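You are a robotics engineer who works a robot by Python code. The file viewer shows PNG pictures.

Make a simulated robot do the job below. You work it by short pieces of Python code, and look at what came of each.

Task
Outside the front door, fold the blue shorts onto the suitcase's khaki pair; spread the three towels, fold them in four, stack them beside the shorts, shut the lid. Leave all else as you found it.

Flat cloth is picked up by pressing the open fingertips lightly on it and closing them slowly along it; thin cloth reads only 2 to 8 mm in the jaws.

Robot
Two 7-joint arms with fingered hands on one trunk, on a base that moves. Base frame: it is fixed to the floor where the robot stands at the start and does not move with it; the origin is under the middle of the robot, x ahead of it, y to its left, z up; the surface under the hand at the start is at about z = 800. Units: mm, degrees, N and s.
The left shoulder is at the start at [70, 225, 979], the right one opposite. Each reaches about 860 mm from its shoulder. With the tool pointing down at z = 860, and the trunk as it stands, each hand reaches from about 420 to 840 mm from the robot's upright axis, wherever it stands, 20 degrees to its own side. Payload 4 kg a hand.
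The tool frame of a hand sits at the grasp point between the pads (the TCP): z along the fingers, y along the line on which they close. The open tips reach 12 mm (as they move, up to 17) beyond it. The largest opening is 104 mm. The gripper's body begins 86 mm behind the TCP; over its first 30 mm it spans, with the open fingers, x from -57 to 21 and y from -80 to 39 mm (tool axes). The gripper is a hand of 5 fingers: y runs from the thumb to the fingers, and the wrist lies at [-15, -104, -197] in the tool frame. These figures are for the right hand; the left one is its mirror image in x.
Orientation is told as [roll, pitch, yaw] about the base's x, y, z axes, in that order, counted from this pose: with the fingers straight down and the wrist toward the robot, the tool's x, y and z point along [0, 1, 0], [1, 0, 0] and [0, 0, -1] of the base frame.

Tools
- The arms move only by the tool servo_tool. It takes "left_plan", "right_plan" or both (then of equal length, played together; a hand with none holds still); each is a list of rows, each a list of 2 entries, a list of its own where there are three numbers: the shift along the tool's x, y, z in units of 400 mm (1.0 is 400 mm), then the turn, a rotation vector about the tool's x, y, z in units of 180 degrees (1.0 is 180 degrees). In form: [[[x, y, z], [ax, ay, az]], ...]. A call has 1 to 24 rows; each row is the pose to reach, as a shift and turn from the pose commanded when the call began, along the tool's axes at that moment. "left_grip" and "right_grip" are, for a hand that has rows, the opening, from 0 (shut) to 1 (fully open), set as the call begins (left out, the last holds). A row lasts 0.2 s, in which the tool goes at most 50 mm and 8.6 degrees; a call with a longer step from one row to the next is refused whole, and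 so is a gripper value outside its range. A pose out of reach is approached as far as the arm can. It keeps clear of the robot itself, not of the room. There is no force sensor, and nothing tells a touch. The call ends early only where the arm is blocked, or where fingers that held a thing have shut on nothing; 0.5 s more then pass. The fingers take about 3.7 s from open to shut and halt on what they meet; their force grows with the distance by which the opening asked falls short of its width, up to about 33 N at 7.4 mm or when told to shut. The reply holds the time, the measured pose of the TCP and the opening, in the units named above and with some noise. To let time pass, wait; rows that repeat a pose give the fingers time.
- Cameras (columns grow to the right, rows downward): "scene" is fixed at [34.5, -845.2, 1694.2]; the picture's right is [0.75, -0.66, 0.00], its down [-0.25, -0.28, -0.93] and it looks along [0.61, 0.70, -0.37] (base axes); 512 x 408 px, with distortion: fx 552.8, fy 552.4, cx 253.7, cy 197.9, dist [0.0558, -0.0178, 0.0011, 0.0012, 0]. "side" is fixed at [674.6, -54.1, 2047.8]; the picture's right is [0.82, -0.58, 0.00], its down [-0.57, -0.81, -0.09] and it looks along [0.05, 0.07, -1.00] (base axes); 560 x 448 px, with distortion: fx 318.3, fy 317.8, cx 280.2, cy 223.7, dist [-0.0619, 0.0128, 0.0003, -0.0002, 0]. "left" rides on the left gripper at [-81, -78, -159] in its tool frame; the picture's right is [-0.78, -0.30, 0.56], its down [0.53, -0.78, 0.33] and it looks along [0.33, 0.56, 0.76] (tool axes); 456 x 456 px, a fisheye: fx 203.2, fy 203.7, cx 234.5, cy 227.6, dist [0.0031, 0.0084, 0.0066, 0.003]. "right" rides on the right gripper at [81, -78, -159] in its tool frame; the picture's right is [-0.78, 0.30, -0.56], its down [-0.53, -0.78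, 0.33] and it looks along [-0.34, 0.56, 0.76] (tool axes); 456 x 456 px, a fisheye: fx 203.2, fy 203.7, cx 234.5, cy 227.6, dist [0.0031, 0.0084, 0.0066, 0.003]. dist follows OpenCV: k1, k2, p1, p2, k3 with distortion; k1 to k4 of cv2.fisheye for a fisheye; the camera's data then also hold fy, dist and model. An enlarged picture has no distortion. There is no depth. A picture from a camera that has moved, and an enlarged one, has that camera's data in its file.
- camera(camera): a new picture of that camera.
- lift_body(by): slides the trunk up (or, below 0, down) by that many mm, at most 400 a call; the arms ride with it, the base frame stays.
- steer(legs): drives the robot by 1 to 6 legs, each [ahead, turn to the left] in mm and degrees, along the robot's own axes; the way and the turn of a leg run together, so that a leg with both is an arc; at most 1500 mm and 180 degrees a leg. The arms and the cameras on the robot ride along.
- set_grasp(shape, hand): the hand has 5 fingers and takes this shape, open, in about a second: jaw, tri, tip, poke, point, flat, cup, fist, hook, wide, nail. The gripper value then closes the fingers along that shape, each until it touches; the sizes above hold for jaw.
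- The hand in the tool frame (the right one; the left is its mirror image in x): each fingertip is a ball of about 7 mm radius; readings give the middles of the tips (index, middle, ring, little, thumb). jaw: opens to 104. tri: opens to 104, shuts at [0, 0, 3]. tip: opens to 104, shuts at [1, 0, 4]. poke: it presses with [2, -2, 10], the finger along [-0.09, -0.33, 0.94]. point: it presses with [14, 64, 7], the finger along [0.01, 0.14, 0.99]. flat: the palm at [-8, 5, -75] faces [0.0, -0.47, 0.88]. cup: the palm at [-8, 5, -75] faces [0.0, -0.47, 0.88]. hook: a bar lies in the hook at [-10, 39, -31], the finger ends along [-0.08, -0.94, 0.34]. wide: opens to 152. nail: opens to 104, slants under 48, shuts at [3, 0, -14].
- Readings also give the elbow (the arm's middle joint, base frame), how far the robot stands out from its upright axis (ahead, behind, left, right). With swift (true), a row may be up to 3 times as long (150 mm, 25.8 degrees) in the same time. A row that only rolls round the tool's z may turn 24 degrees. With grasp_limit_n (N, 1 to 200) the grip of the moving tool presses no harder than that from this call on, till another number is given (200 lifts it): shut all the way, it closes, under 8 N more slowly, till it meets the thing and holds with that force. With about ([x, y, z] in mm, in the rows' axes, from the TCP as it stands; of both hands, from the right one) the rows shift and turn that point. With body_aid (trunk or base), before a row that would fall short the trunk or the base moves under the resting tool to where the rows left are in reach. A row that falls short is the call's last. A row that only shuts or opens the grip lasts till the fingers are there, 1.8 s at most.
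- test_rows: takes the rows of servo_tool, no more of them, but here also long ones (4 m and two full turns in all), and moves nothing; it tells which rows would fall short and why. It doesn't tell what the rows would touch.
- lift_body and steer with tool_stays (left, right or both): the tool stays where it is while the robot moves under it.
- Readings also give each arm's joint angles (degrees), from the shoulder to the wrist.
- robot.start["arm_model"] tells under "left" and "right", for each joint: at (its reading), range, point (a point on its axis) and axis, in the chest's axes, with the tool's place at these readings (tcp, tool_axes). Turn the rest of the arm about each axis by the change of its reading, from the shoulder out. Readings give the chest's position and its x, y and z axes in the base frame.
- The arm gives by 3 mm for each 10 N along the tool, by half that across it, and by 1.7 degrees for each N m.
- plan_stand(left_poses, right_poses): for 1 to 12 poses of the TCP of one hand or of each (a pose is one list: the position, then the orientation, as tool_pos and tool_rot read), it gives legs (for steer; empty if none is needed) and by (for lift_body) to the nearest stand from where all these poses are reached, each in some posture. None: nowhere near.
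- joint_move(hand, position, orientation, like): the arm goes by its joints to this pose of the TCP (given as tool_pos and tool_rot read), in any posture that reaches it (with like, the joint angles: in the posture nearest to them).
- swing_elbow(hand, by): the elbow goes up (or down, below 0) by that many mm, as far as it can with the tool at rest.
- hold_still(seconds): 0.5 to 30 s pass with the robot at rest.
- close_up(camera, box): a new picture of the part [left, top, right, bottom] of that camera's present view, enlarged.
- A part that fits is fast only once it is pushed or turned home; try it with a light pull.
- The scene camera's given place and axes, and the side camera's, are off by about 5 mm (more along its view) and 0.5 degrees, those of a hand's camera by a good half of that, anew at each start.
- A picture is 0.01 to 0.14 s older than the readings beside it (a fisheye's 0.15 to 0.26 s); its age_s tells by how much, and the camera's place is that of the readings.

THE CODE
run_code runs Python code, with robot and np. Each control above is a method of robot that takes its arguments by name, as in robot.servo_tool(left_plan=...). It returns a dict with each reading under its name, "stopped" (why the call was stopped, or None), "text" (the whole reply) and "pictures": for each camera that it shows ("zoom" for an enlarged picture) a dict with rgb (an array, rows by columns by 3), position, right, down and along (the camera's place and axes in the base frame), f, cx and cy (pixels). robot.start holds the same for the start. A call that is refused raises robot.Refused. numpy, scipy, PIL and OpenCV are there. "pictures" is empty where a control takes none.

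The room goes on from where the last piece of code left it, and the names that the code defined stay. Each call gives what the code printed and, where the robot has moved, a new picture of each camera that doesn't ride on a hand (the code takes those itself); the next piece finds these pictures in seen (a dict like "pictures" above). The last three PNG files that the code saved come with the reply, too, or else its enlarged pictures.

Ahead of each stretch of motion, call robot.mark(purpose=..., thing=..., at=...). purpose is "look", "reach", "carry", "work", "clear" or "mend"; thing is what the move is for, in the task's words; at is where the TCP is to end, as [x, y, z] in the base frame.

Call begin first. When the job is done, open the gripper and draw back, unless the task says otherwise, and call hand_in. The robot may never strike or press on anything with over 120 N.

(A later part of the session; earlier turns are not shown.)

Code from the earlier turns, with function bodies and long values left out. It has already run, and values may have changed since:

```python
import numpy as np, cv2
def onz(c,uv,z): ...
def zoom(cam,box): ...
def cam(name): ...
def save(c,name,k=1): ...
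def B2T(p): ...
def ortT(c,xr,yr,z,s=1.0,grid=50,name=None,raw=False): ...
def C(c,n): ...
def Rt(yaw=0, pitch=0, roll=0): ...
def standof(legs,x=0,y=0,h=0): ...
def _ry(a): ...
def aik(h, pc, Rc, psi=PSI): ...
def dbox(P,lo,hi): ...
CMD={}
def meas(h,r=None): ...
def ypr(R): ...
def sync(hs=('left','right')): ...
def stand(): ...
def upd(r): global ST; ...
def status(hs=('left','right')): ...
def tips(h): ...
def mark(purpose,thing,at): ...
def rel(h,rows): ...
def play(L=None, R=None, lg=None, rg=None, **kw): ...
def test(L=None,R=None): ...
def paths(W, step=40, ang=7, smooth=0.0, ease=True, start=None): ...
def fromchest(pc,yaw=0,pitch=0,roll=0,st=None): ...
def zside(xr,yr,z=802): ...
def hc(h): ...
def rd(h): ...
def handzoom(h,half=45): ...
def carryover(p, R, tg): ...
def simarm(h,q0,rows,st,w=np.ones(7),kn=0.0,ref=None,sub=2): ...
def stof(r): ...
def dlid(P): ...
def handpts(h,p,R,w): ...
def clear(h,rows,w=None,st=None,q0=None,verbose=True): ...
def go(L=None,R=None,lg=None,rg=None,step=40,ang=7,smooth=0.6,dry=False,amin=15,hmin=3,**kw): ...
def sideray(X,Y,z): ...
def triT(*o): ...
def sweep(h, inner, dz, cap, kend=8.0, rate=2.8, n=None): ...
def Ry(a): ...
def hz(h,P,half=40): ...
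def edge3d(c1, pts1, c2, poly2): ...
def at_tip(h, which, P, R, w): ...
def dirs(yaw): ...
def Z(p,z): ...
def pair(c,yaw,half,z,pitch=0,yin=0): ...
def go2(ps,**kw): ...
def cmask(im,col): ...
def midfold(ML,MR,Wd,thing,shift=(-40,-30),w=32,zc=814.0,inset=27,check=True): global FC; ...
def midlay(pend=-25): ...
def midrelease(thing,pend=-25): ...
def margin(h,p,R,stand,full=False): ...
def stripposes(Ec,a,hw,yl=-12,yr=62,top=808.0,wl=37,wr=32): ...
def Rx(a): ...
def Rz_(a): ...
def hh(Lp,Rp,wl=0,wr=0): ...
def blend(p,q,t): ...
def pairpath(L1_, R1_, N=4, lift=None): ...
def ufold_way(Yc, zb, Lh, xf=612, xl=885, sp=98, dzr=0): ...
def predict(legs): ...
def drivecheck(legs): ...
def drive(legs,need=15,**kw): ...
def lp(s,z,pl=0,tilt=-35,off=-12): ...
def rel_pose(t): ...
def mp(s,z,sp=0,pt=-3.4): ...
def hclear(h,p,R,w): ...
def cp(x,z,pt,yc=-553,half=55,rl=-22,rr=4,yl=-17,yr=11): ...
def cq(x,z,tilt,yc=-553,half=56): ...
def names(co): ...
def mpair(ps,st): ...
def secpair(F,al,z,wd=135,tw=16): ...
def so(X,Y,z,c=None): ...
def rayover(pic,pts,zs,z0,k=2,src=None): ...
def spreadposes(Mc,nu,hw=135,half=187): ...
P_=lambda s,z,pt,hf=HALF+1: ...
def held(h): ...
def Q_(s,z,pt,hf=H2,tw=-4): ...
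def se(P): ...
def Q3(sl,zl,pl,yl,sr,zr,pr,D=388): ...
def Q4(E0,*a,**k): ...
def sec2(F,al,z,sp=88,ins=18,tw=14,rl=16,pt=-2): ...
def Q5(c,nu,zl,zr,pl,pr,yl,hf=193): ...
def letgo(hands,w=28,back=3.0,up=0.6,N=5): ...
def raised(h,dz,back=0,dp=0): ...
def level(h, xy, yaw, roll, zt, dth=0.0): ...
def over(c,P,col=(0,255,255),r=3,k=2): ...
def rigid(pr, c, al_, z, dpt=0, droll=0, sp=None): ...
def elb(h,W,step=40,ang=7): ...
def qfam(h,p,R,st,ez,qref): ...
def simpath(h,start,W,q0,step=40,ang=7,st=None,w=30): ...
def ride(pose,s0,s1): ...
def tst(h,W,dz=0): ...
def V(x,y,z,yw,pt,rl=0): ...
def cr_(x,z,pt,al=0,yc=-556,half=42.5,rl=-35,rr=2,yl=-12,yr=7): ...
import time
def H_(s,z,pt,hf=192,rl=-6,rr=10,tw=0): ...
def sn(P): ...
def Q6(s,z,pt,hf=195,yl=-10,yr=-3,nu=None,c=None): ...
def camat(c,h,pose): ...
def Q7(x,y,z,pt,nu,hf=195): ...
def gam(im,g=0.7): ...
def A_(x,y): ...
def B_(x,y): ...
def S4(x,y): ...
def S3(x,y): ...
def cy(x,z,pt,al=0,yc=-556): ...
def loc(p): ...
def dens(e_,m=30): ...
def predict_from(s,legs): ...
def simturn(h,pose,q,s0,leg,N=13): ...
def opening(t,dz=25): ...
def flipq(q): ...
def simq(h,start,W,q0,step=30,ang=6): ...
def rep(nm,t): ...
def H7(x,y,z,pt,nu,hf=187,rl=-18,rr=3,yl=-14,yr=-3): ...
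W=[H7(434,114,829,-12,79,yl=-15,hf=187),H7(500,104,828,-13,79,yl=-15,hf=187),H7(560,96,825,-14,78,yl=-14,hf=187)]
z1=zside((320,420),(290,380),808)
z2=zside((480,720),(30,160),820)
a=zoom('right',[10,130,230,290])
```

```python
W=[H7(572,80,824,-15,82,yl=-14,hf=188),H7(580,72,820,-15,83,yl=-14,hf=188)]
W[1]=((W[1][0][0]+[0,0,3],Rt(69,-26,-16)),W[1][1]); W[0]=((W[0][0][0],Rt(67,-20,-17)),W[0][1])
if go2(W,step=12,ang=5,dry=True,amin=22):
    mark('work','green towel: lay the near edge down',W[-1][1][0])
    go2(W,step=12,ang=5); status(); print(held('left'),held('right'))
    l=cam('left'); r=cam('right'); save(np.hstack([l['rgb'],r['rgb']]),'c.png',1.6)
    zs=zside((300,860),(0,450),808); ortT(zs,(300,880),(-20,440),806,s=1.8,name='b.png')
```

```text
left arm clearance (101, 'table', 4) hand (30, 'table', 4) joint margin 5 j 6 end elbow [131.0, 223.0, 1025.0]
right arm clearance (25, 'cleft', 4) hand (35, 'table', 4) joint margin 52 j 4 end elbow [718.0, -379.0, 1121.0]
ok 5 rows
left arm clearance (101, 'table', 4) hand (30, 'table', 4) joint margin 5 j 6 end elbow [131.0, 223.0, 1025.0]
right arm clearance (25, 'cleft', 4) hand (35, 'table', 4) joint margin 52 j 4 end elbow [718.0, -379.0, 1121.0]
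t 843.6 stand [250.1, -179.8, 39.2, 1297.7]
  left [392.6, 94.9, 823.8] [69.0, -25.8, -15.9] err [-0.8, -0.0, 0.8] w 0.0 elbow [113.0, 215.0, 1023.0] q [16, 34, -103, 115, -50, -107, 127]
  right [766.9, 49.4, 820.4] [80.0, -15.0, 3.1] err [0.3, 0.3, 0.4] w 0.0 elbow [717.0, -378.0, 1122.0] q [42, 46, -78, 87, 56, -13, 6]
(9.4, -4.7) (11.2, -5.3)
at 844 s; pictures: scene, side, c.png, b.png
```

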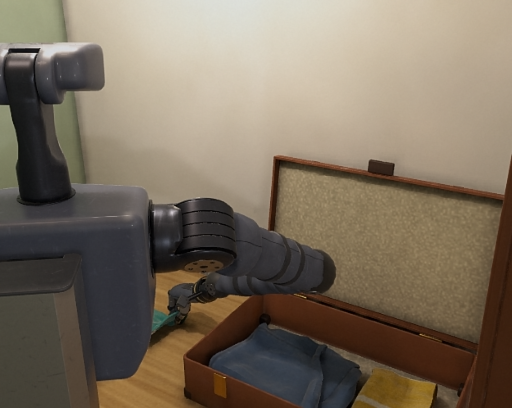

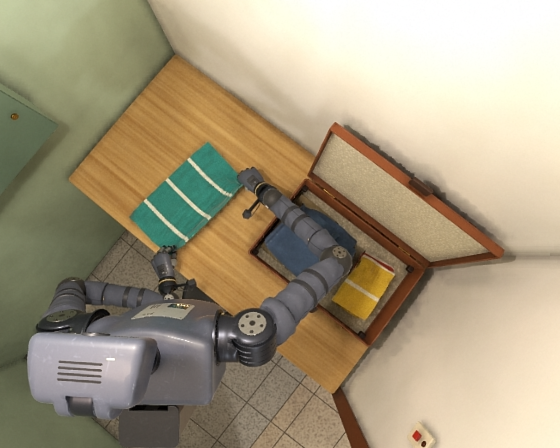

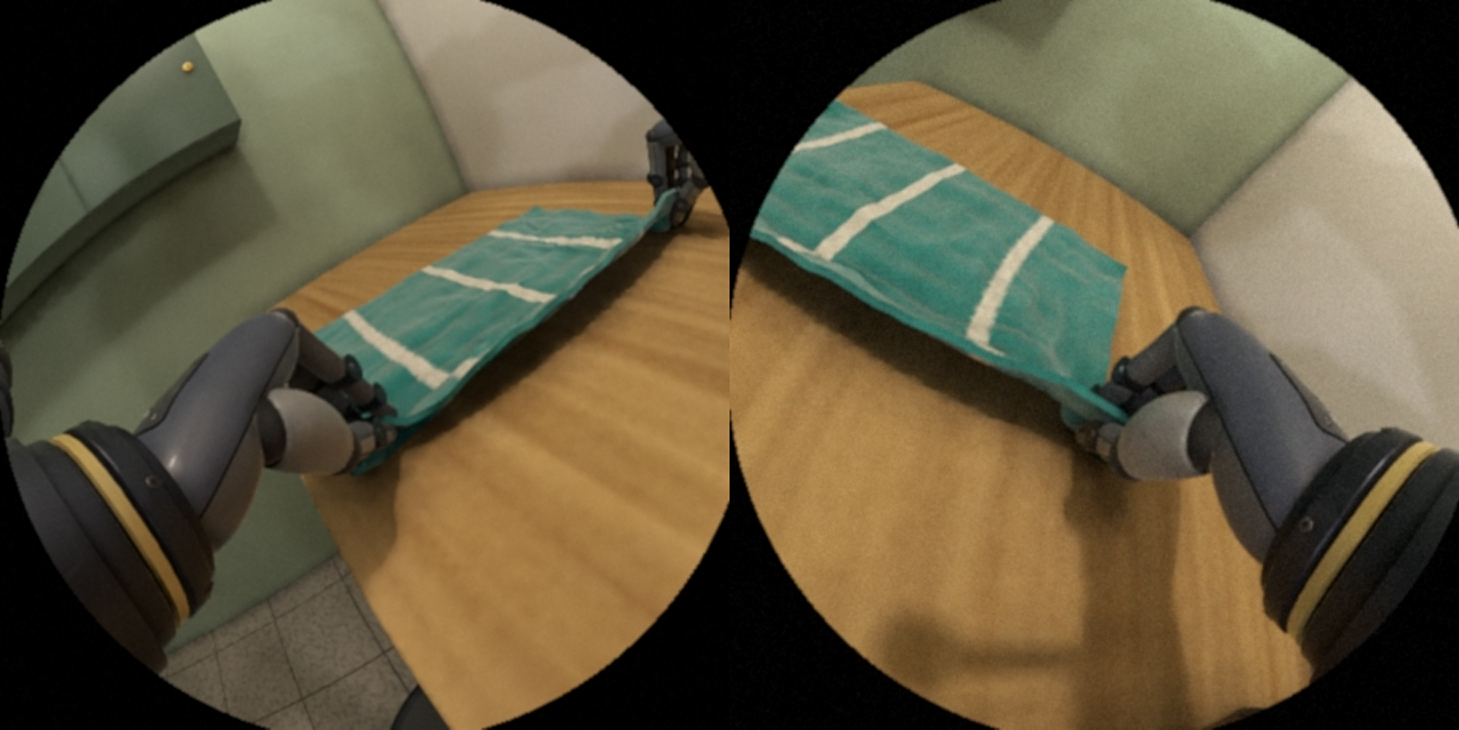

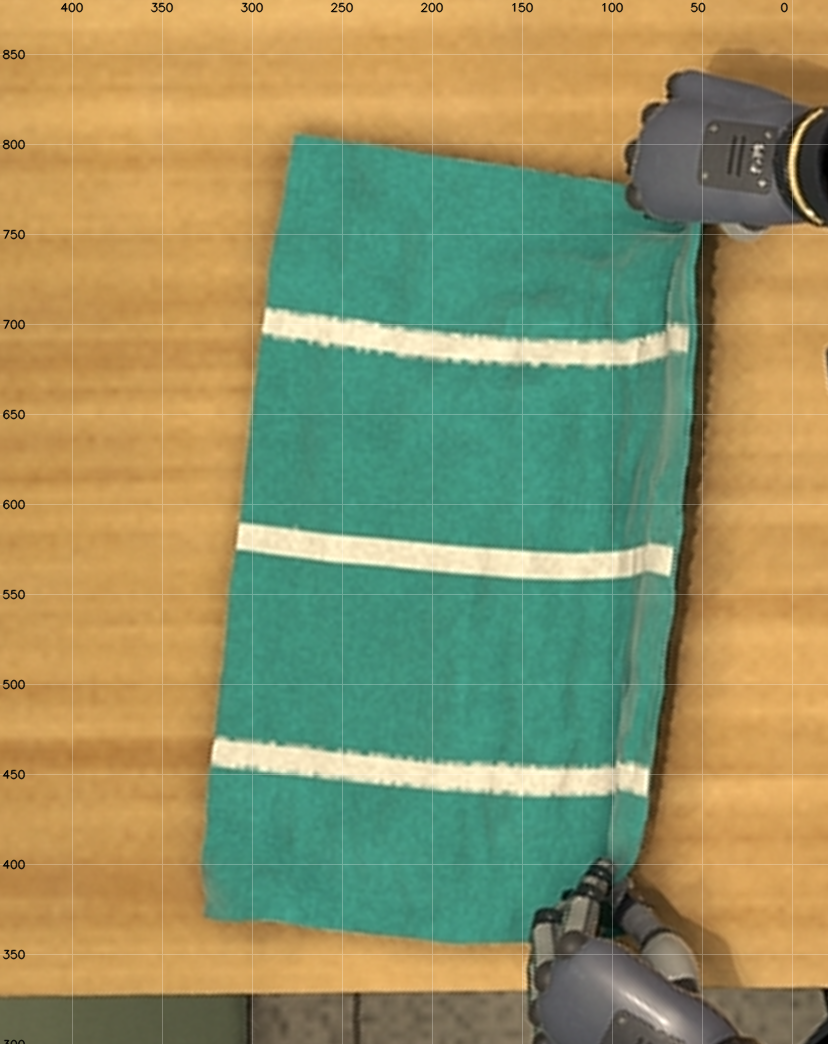

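```python
mark('clear','green towel: let go, spread',CMD['right'][0]+[0,-14,9])
r_=letgo(['left','right'],w=44,back=2.2,up=1.5,N=7); print(r_.get('stopped')); time.sleep(0.8); status()
l=cam('left'); r=cam('right'); save(np.hstack([l['rgb'],r['rgb']]),'c.png',1.6)
zs=zside((300,860),(0,450),808); ortT(zs,(300,880),(-20,440),806,s=1.8,name='b.png')
```

```text
None
t 845.5 stand [250.1, -179.9, 39.2, 1297.7]
  left [387.7, 80.6, 834.3] [69.0, -25.8, -15.9] err [-0.1, 0.1, 0.8] w 44.0 elbow [72.0, 181.0, 1014.0] q [4, 34, -92, 117, -59, -102, 120]
  right [763.7, 34.4, 830.2] [80.0, -15.0, 3.1] err [-0.2, 0.5, -0.3] w 44.3 elbow [717.0, -396.0, 1127.0] q [41, 49, -77, 91, 54, -14, 7]
at 846 s; pictures: scene, side, c.png, b.png
```

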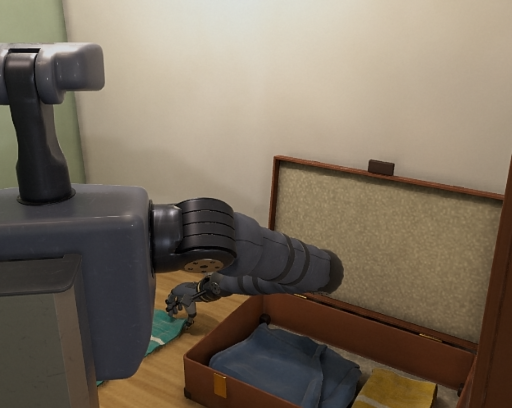

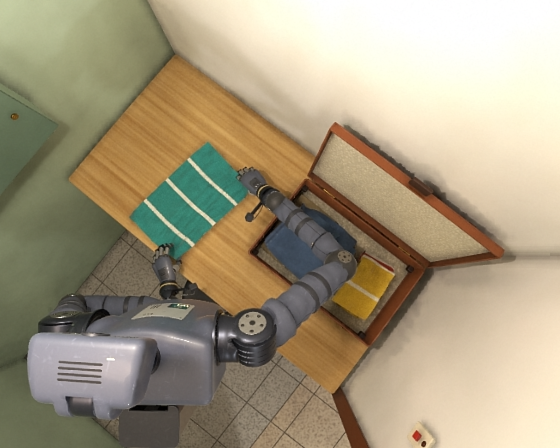

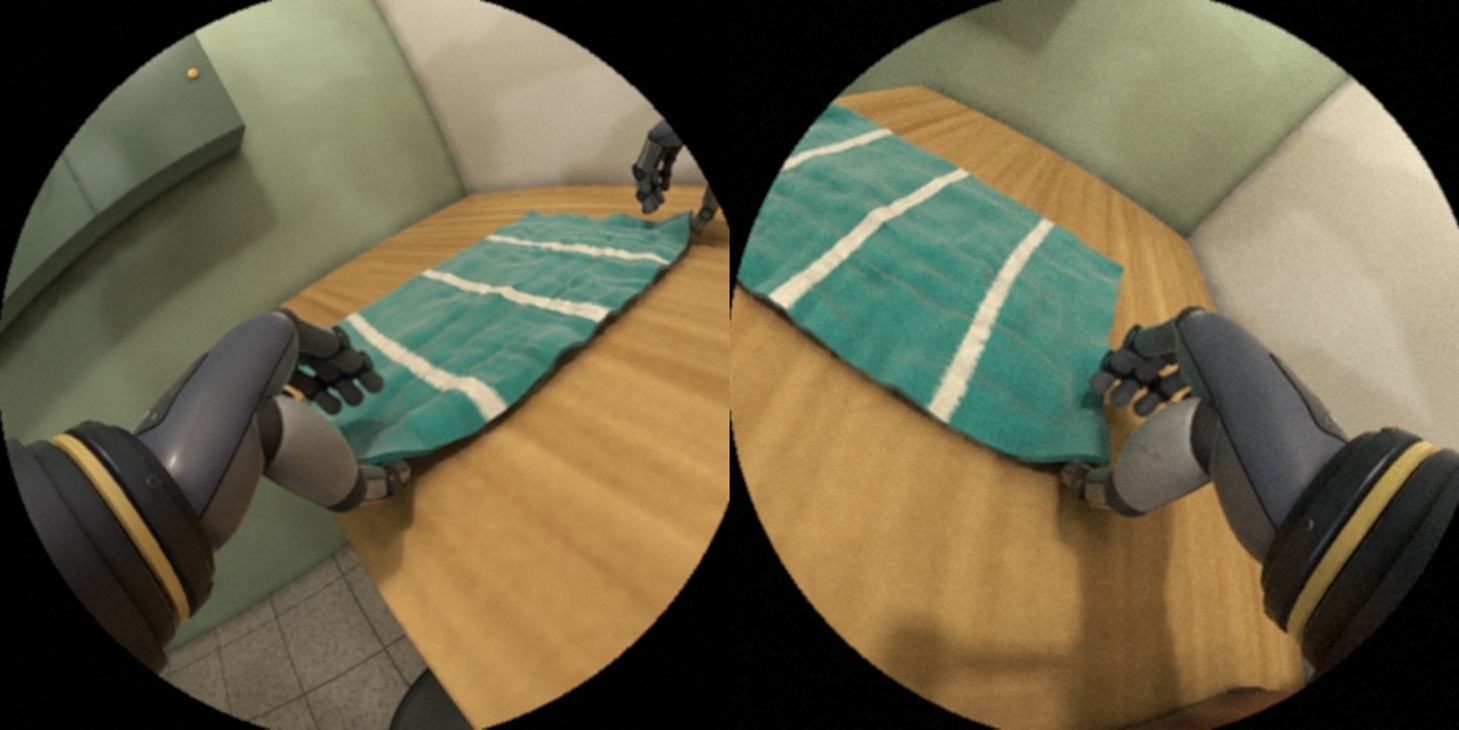

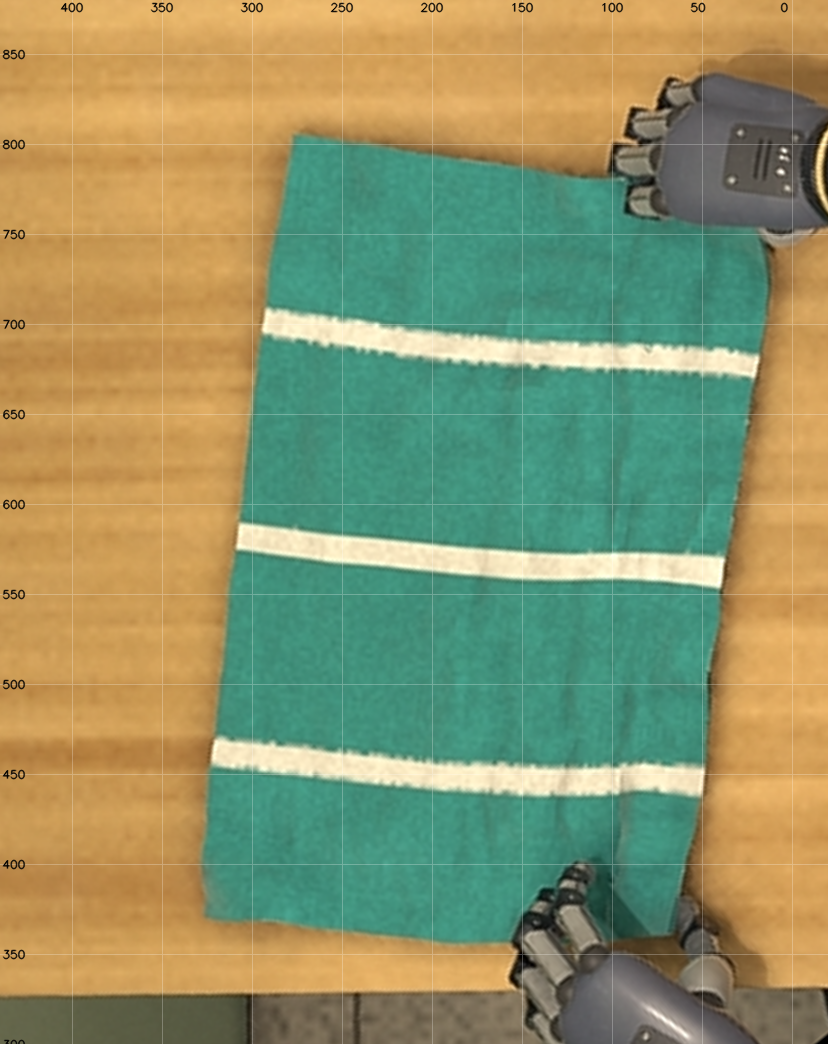

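```python
NU=83; n,e=dirs(NU)
GL=level('left',(381,193),80,0,809.5); GR=level('right',(765,146),83,0,809.0)
Lw=[(CMD['left'][0]+[0,-6,32],Rt(71,-18,-12)),(GL[0]+[0,-25,55],Rt(78,-4,-3)),(GL[0]+[0,0,22],GL[1]),GL]
Rw=[(CMD['right'][0]+[0,-4,34],Rt(80,-12,2)),(GR[0]+[0,-25,55],Rt(83,-4,0)),(GR[0]+[0,0,22],GR[1]),GR]
if go(L=Lw,R=Rw,step=[22,30,22,12],hmin=-20,dry=True):
    mark('reach','green towel: middles of the short edges',GR[0])
    go(L=Lw[:3],R=Rw[:3],step=[22,30,22]); status()
    l=cam('left'); r=cam('right'); save(np.hstack([l['rgb'],r['rgb']]),'c.png',1.6)
    zs=zside((300,860),(0,450),808); ortT(zs,(300,880),(-20,440),806,s=1.8,name='b.png')
```

```text
left pitch -0.8 tcp z 812.7 tips z [809.5 809.8 812.5 824.9 809.5]
right pitch -0.7 tcp z 812.8 tips z [809.6 809.  812.7 825.9 809. ]
left arm clearance (128, 'table', 0) hand (35, 'table', 9) joint margin 8 j 6 end elbow [72.0, 229.0, 1043.0]
right arm clearance (43, 'cleft', 0) hand (35, 'table', 9) joint margin 48 j 2 end elbow [715.0, -249.0, 1115.0]
ok 10 rows
left arm clearance (128, 'table', 0) hand (47, 'table', 0) joint margin 8 j 6 end elbow [73.0, 234.0, 1046.0]
right arm clearance (43, 'cleft', 0) hand (50, 'cleft', 0) joint margin 49 j 4 end elbow [722.0, -255.0, 1123.0]
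t 847.6 stand [250.2, -179.7, 39.2, 1297.7]
  left [380.9, 193.3, 835.4] [79.8, -0.9, -0.3] err [-0.1, 0.3, 0.7] w 44.0 elbow [55.0, 200.0, 1029.0] q [1, 38, -54, 126, -15, -100, 97]
  right [764.2, 146.3, 834.9] [83.2, -0.6, -0.1] err [-0.8, 0.3, 0.1] w 44.3 elbow [720.0, -255.0, 1122.0] q [54, 27, -78, 72, 59, -37, 2]
at 848 s; pictures: scene, side, c.png, b.png
```

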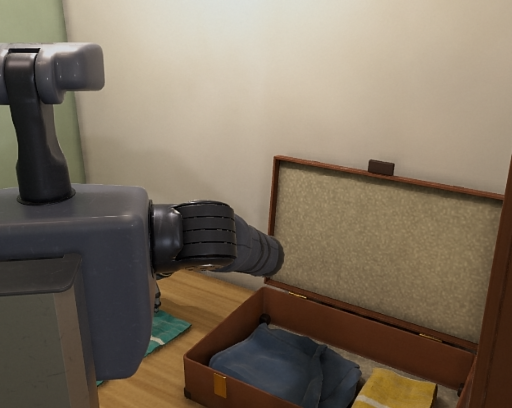

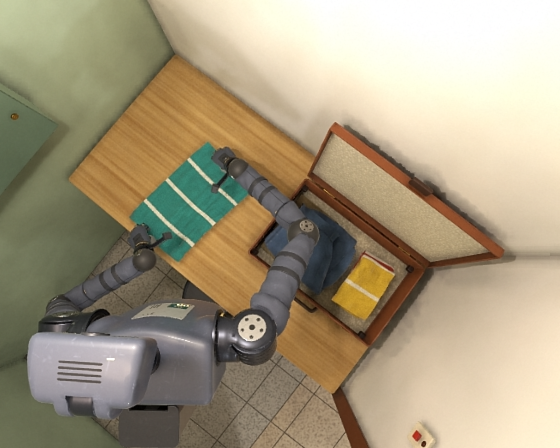

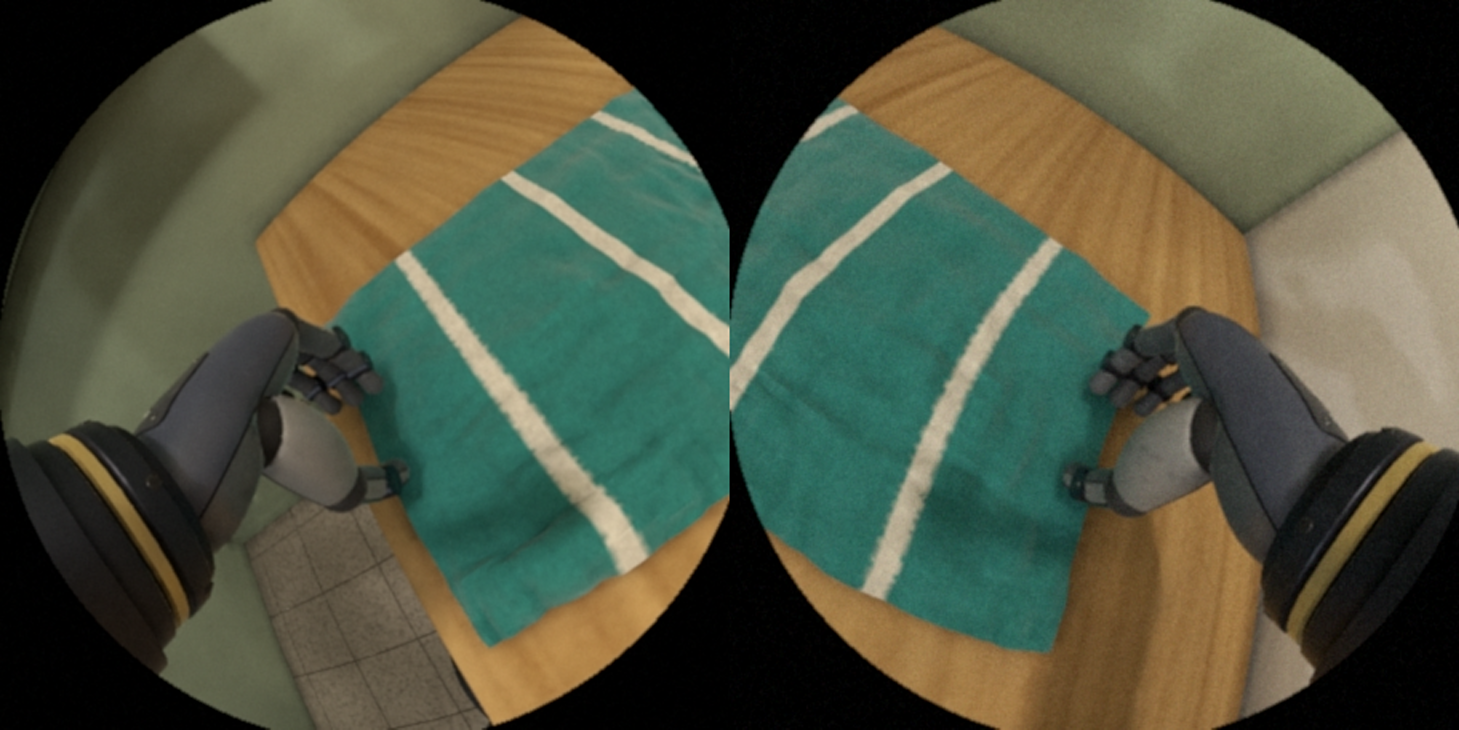

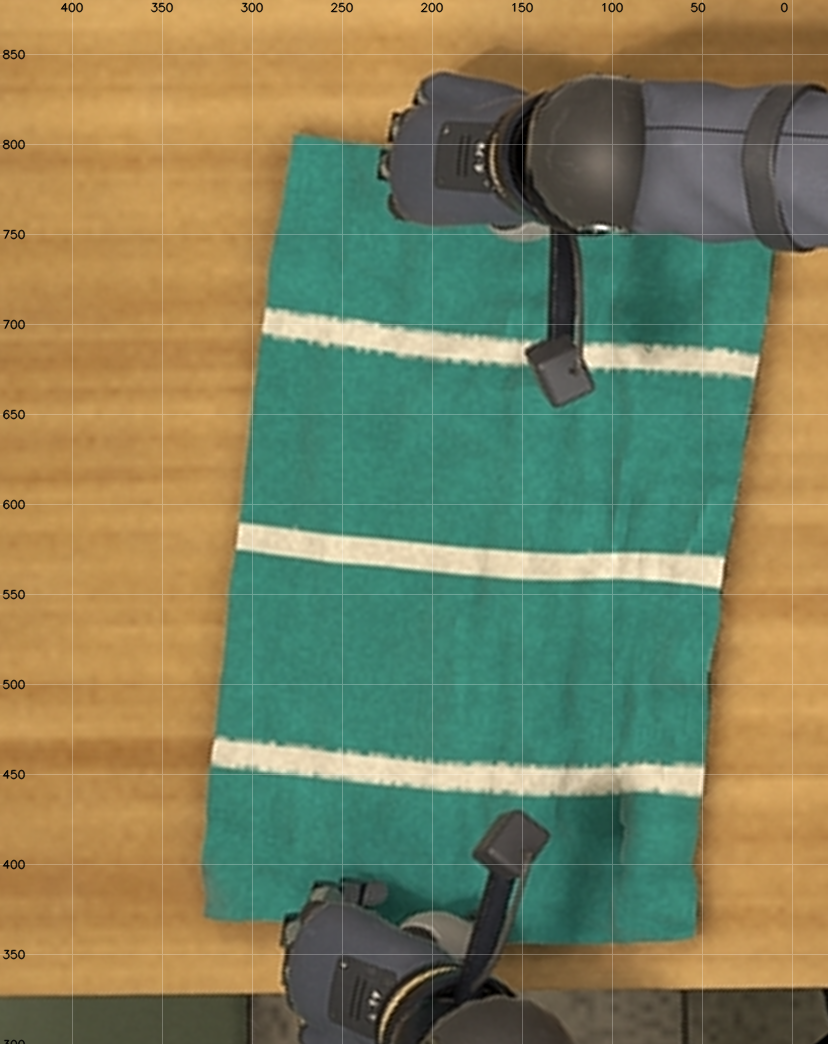

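```python
cR=B2T(onz(r,((1050-729.6)/1.6,652/1.6),806)); fR=B2T(onz(r,((1149-729.6)/1.6,315/1.6),806)); cL=B2T(onz(l,(490/1.6,647/1.6),808)); print(cR.round(),fR.round(),cL.round())
print('right mid by side/hand cams',(277+cR[1])/2,'left',(331+54)/2)
GL=level('left',(381,191),80,0,809.5); GR=level('right',(764,(277+cR[1])/2+3),83,0,809.0)
go(L=[GL],R=[GR],step=10,hmin=-20); status(); print(tips('left').round(1),tips('right').round(1))
```

```text
[781.   0. 806.] [806. 279. 806.] [358.  47. 808.]
right mid by side/hand cams 138.61219208103398 left 192.5
left pitch -0.8 tcp z 812.7 tips z [809.5 809.8 812.5 824.9 809.5]
right pitch -0.7 tcp z 812.8 tips z [809.6 809.  812.7 825.9 809. ]
left arm clearance (153, 'table', 3) hand (35, 'table', 3) joint margin 15 j 6 end elbow [56.0, 193.0, 1025.0]
right arm clearance (97, 'cleft', 3) hand (35, 'table', 3) joint margin 49 j 2 end elbow [715.0, -255.0, 1113.0]
t 848.7 stand [249.6, -180.4, 39.2, 1297.9]
  left [381.0, 191.6, 815.2] [79.8, -0.7, 0.0] err [-0.0, 0.6, 2.5] w 44.0 elbow [55.0, 193.0, 1026.0] q [1, 37, -54, 122, -16, -97, 98]
  right [763.8, 142.7, 814.4] [83.1, -0.8, -0.1] err [-0.2, 1.1, 1.6] w 44.3 elbow [715.0, -254.0, 1113.0] q [52, 26, -79, 69, 60, -35, 0]
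[[392.4 217.7 811.9]
 [375.2 222.3 812.3]
 [360.2 225.7 815. ]
 [344.4 230.8 827.3]
 [375.7 161.7 812. ]] [[761.7 172.8 811.2]
 [778.2 170.1 810.6]
 [794.6 167.9 814.3]
 [809.8 167.7 827.6]
 [759.9 112.9 810.5]]
at 849 s; pictures: scene, side
```

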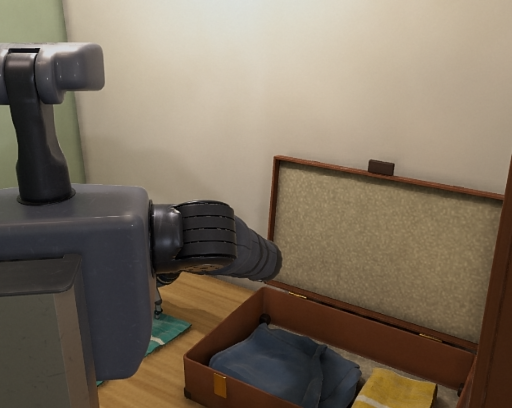

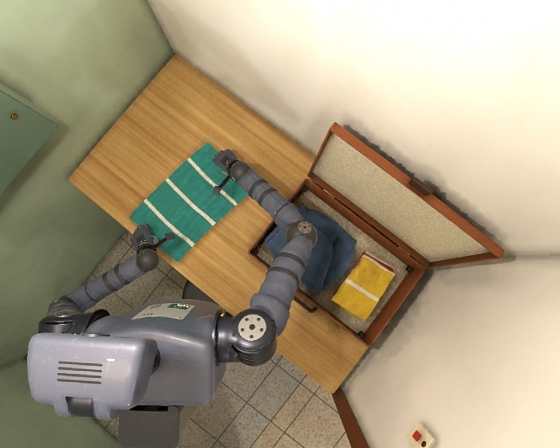

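```python
mark('work','green towel: pinch for the first fold',GR[0])
r_=play(L=[CMD['left']]*5,R=[CMD['right']]*5,lg=0,rg=0); time.sleep(0.8); status(); print(held('left'),held('right'))
l=cam('left'); r=cam('right'); save(np.hstack([l['rgb'],r['rgb']]),'c.png',1.6)
zs=zside((300,860),(0,450),808); ortT(zs,(300,880),(-20,440),806,s=1.8,name='b.png')
```

```text
t 851.9 stand [249.1, -180.6, 39.2, 1297.7]
  left [380.3, 191.2, 815.8] [79.8, -0.7, -0.1] err [-0.7, 0.2, 3.1] w 0.0 elbow [54.0, 193.0, 1026.0] q [1, 37, -54, 122, -16, -97, 98]
  right [762.6, 142.4, 815.4] [83.2, -0.9, -0.1] err [-1.4, 0.8, 2.6] w 0.0 elbow [714.0, -255.0, 1113.0] q [52, 26, -79, 69, 59, -35, 1]
(16.6, -11.5) (14.5, -9.0)
at 852 s; pictures: scene, side, c.png, b.png
```

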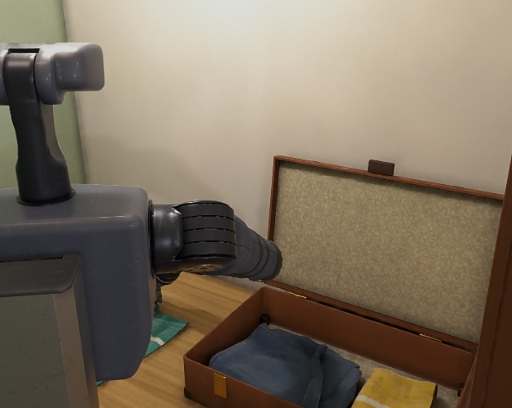

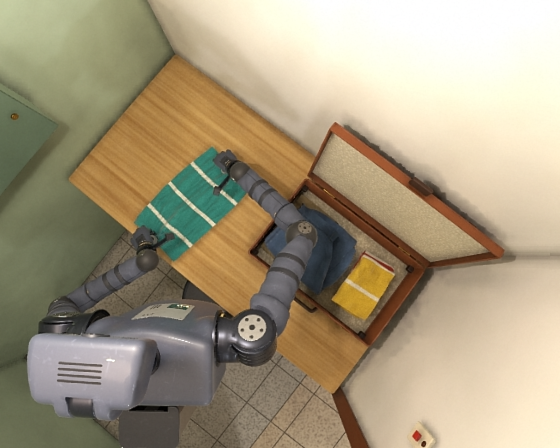

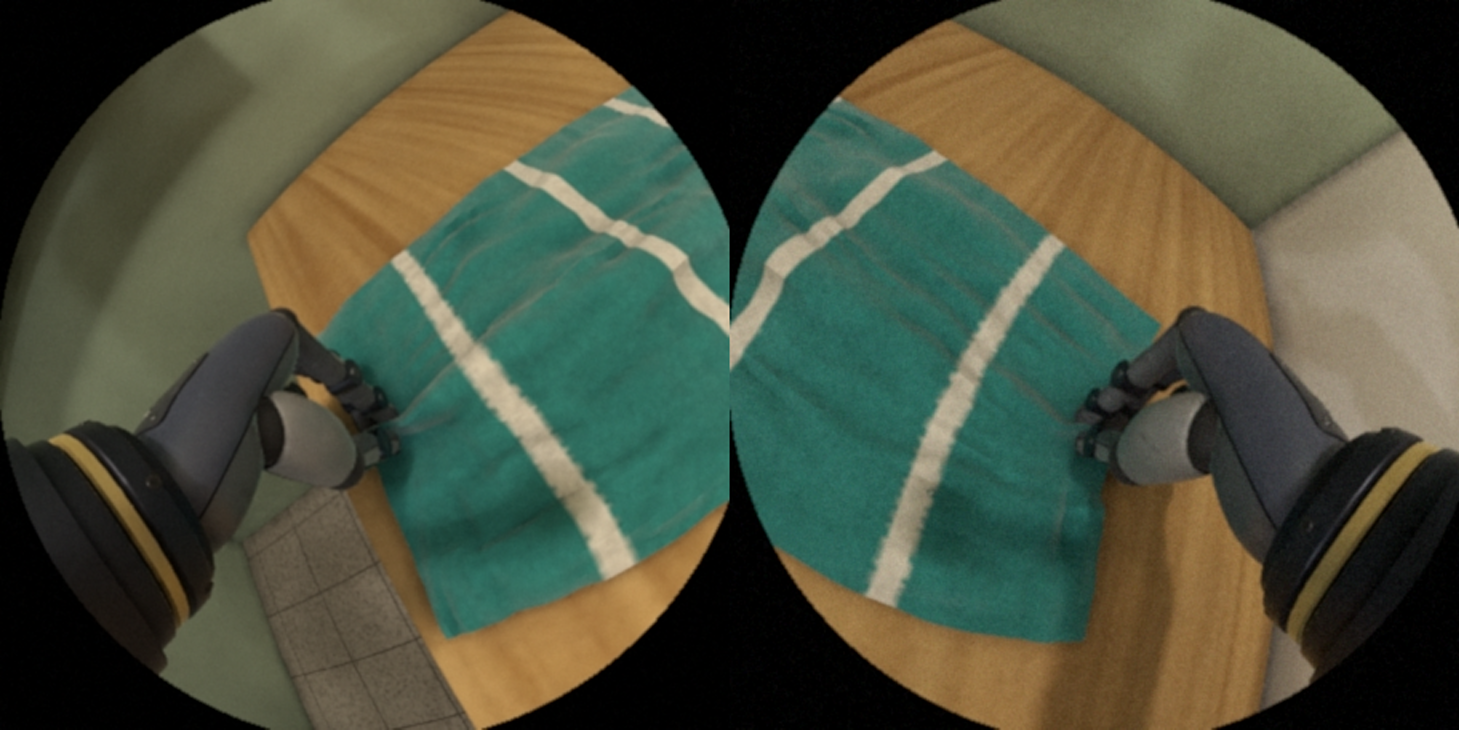

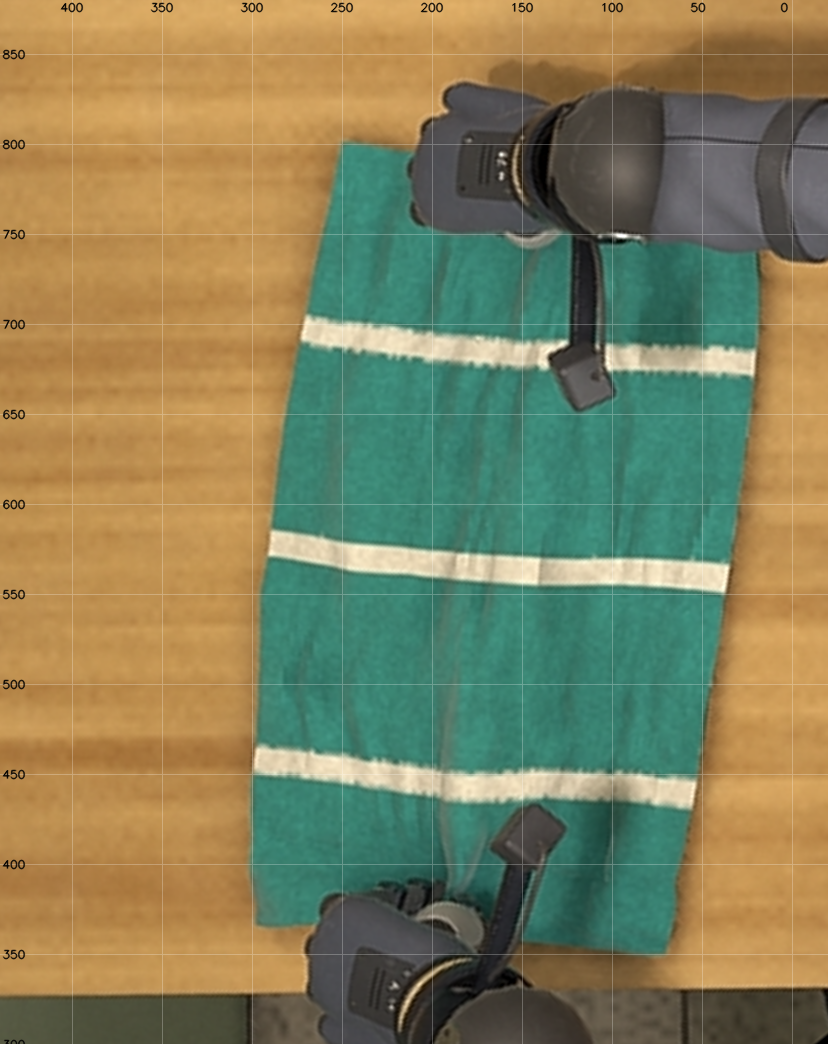

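```python
hf=float(np.linalg.norm(CMD['left'][0]-CMD['right'][0])/2); print(hf)
def Q8(x,y,z,pt,nu,h=None,yl=-6,yr=0): return Q6(0,z,pt,hf+1 if h is None else h,yl=yl,yr=yr,nu=nu,c=np.array([x,y,0.]))
W=[Q8(573,168,850,-2,82.5,hf,-3),Q8(580,175,910,-4,80),Q8(588,185,972,-6,77)]
if go2(W,step=18,ang=5,dry=True,hmin=-20):
    mark('work','green towel: first fold, lift by the midline',W[-1][1][0])
    go2(W,step=18,ang=5,hmin=-20); time.sleep(1.2); status(); print(held('left'),held('right'))
    l=cam('left'); r=cam('right'); save(np.hstack([l['rgb'],r['rgb']]),'c.png',1.6)
    zs=zside((330,860),(60,360),850); save(gam(zs['rgb'],0.85),'b.png',1.8)
    zz=C(zoom('scene',[140,255,220,335]),'scene'); save(gam(zz['rgb']),'a.png',1.5)
```

```text
193.08558559074774
left arm clearance (161, 'table', 0) hand (43, 'table', 0) joint margin 1 j 4 end elbow [82.0, 247.0, 1054.0]
right arm clearance (102, 'cleft', 0) hand (44, 'table', 0) joint margin 50 j 2 end elbow [748.0, -294.0, 1165.0]
ok 11 rows
left arm clearance (161, 'table', 0) hand (43, 'table', 0) joint margin 1 j 4 end elbow [82.0, 247.0, 1054.0]
right arm clearance (102, 'cleft', 0) hand (44, 'table', 0) joint margin 50 j 2 end elbow [748.0, -294.0, 1165.0]
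t 854.5 stand [250.1, -179.6, 39.2, 1297.0]
  left [398.4, 229.1, 972.7] [71.2, -5.9, -0.0] err [-0.5, 0.4, 0.7] w 0.0 elbow [83.0, 248.0, 1054.0] q [13, 42, -46, 143, -5, -113, 82]
  right [776.6, 141.9, 972.6] [77.0, -5.8, -0.1] err [-0.5, 0.6, 0.6] w 0.0 elbow [748.0, -293.0, 1164.0] q [60, 36, -72, 91, 54, -49, 18]
(15.8, -10.7) (14.4, -9.0)
at 857 s; pictures: scene, side, c.png, b.png, a.png
```

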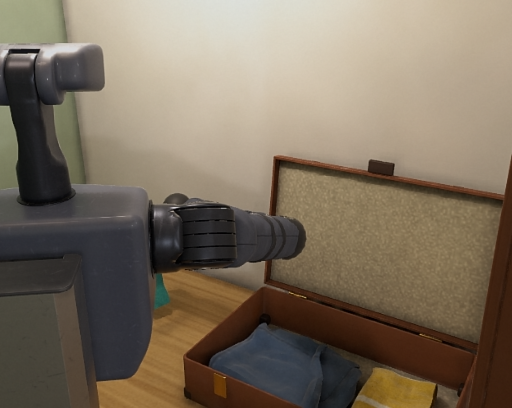

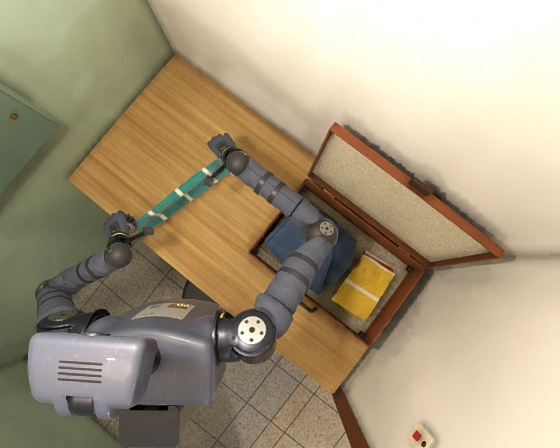

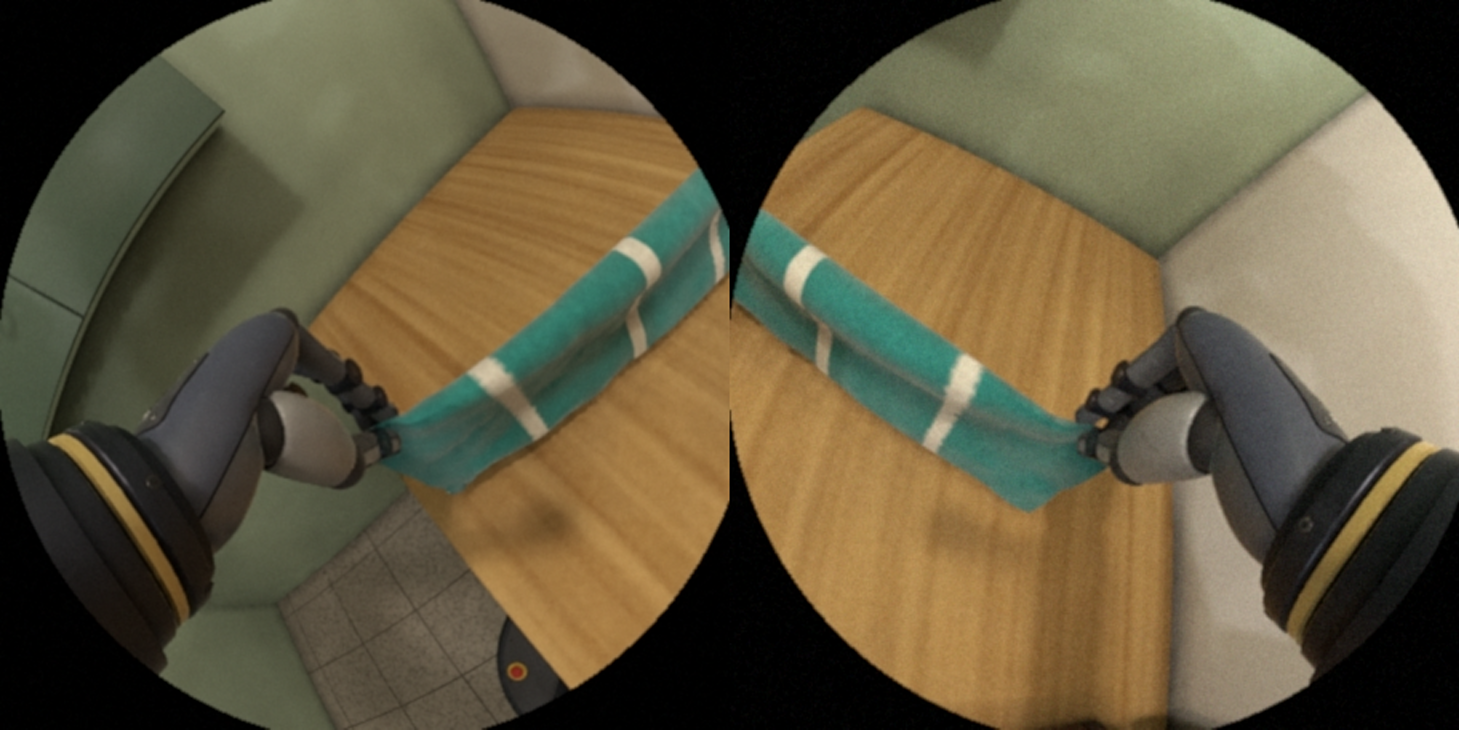

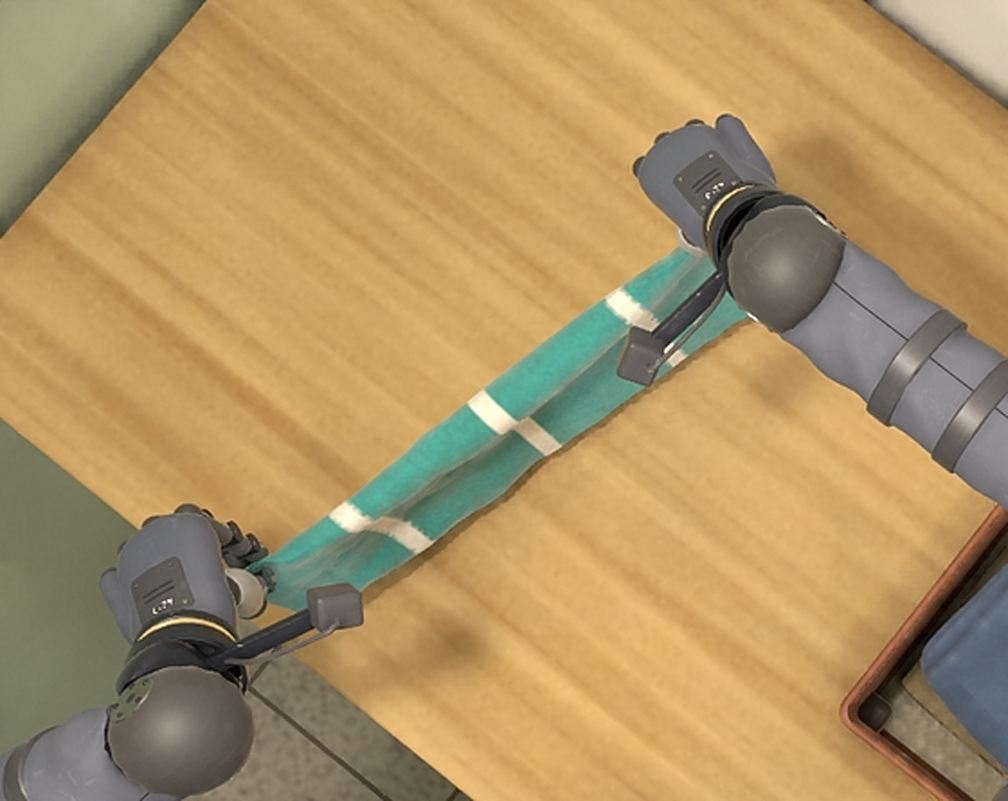

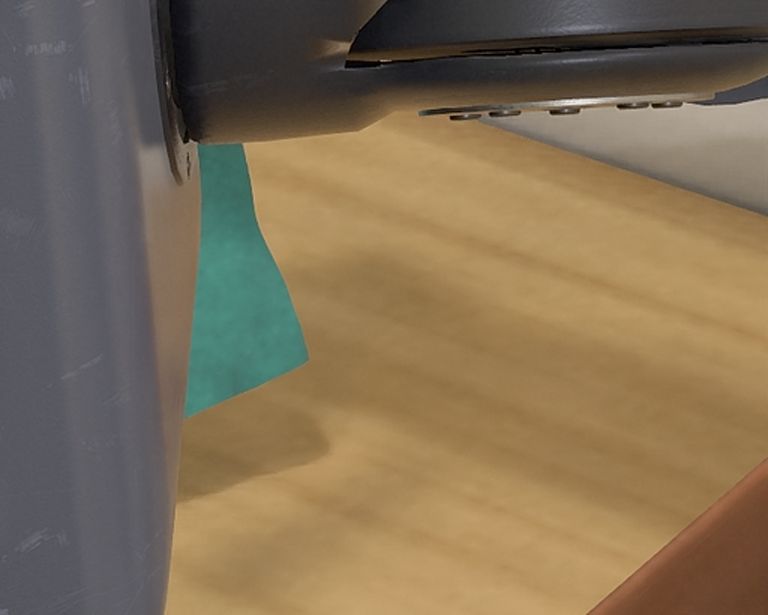

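```python
n,e=dirs(77); c0=(CMD['left'][0]+CMD['right'][0])/2; k=1.6
rep('mid',triT((l,(640/k,356/k)),(r,((822-729.6)/k,373/k)),(zs,(552/1.8,450/1.8))))
rep('Lstripe',triT((l,(541/k,437/k)),(zs,(423/1.8,548/1.8))))
rep('Rstripe',triT((r,((931-729.6)/k,449/k)),(zs,(679/1.8,361/1.8))))
rep('Rcorner',triT((r,((1031-729.6)/k,513/k)),(zz,(308/1.5,359/1.5))))
for z in (830,845): p=B2T(onz(l,(453/k,493/k),z)); print('Lcorner',z,round((p-c0)@n),round((p-c0)@e))
```

```text
mid [580.3 163.6 831.8] [0.8 2.5 2.8] n -23 e -3
Lstripe [463.5 184.3 859.8] [1. 1.] n -29 e -121
Rstripe [693.6 119.4 884.1] [1.8 1.8] n -40 e 118
Rcorner [795.3  96.6 841.5] [0.6 0.6] n -40 e 222
Lcorner 830 -19 -219
Lcorner 845 -23 -214
at 857 s; pictures: none, as the robot has not moved
```

```python
NU=80; n,e=dirs(NU)
hang=[Q8(596,250,972,-20,79,yl=-9,yr=-2),Q8(600,320,966,-34,80,yl=-10,yr=-3)]
lay=[Q8(596,296,935,-36,80,yl=-10,yr=-3),Q8(587,246,903,-32,80,yl=-10,yr=-3),Q8(578,194,863,-24,80,yl=-10,yr=-3),Q8(571,155,827,-20,80,yl=-10,yr=-3)]
if go2(hang+lay,step=18,ang=5,dry=True):
    mark('work','green towel: first fold',hang[-1][1][0])
    go2(hang,step=24,ang=5); time.sleep(1.2); status(); print(held('left'),held('right'))
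    l=cam('left'); r=cam('right'); save(np.hstack([l['rgb'],r['rgb']]),'c.png',1.6)
    zs=zside((330,900),(180,480),850); save(gam(zs['rgb'],0.85),'b.png',1.8)
```

```text
left arm clearance (123, 'table', 21) hand (39, 'table', 21) joint margin 2 j 4 end elbow [39.0, 184.0, 1026.0]
right arm clearance (39, 'cleft', 21) hand (39, 'table', 21) joint margin 42 j 2 end elbow [688.0, -334.0, 1073.0]
ok 22 rows
left arm clearance (213, 'box', 7) hand (169, 'table', 7) joint margin 2 j 4 end elbow [34.0, 271.0, 1099.0]
right arm clearance (135, 'cleft', 7) hand (169, 'table', 7) joint margin 41 j 2 end elbow [700.0, -211.0, 1110.0]
t 858.9 stand [250.2, -179.7, 39.2, 1297.0]
  left [408.8, 354.2, 966.5] [69.8, -33.8, -0.0] err [-0.1, 0.4, 0.5] w 0.0 elbow [33.0, 271.0, 1101.0] q [10, 55, -51, 129, -31, -90, 92]
  right [790.4, 286.8, 966.4] [77.0, -34.0, -0.1] err [-0.8, 0.5, 0.4] w 0.0 elbow [700.0, -211.0, 1110.0] q [53, 18, -66, 67, 36, -15, 19]
(15.4, -8.8) (15.3, -9.0)
at 861 s; pictures: scene, side, c.png, b.png
```

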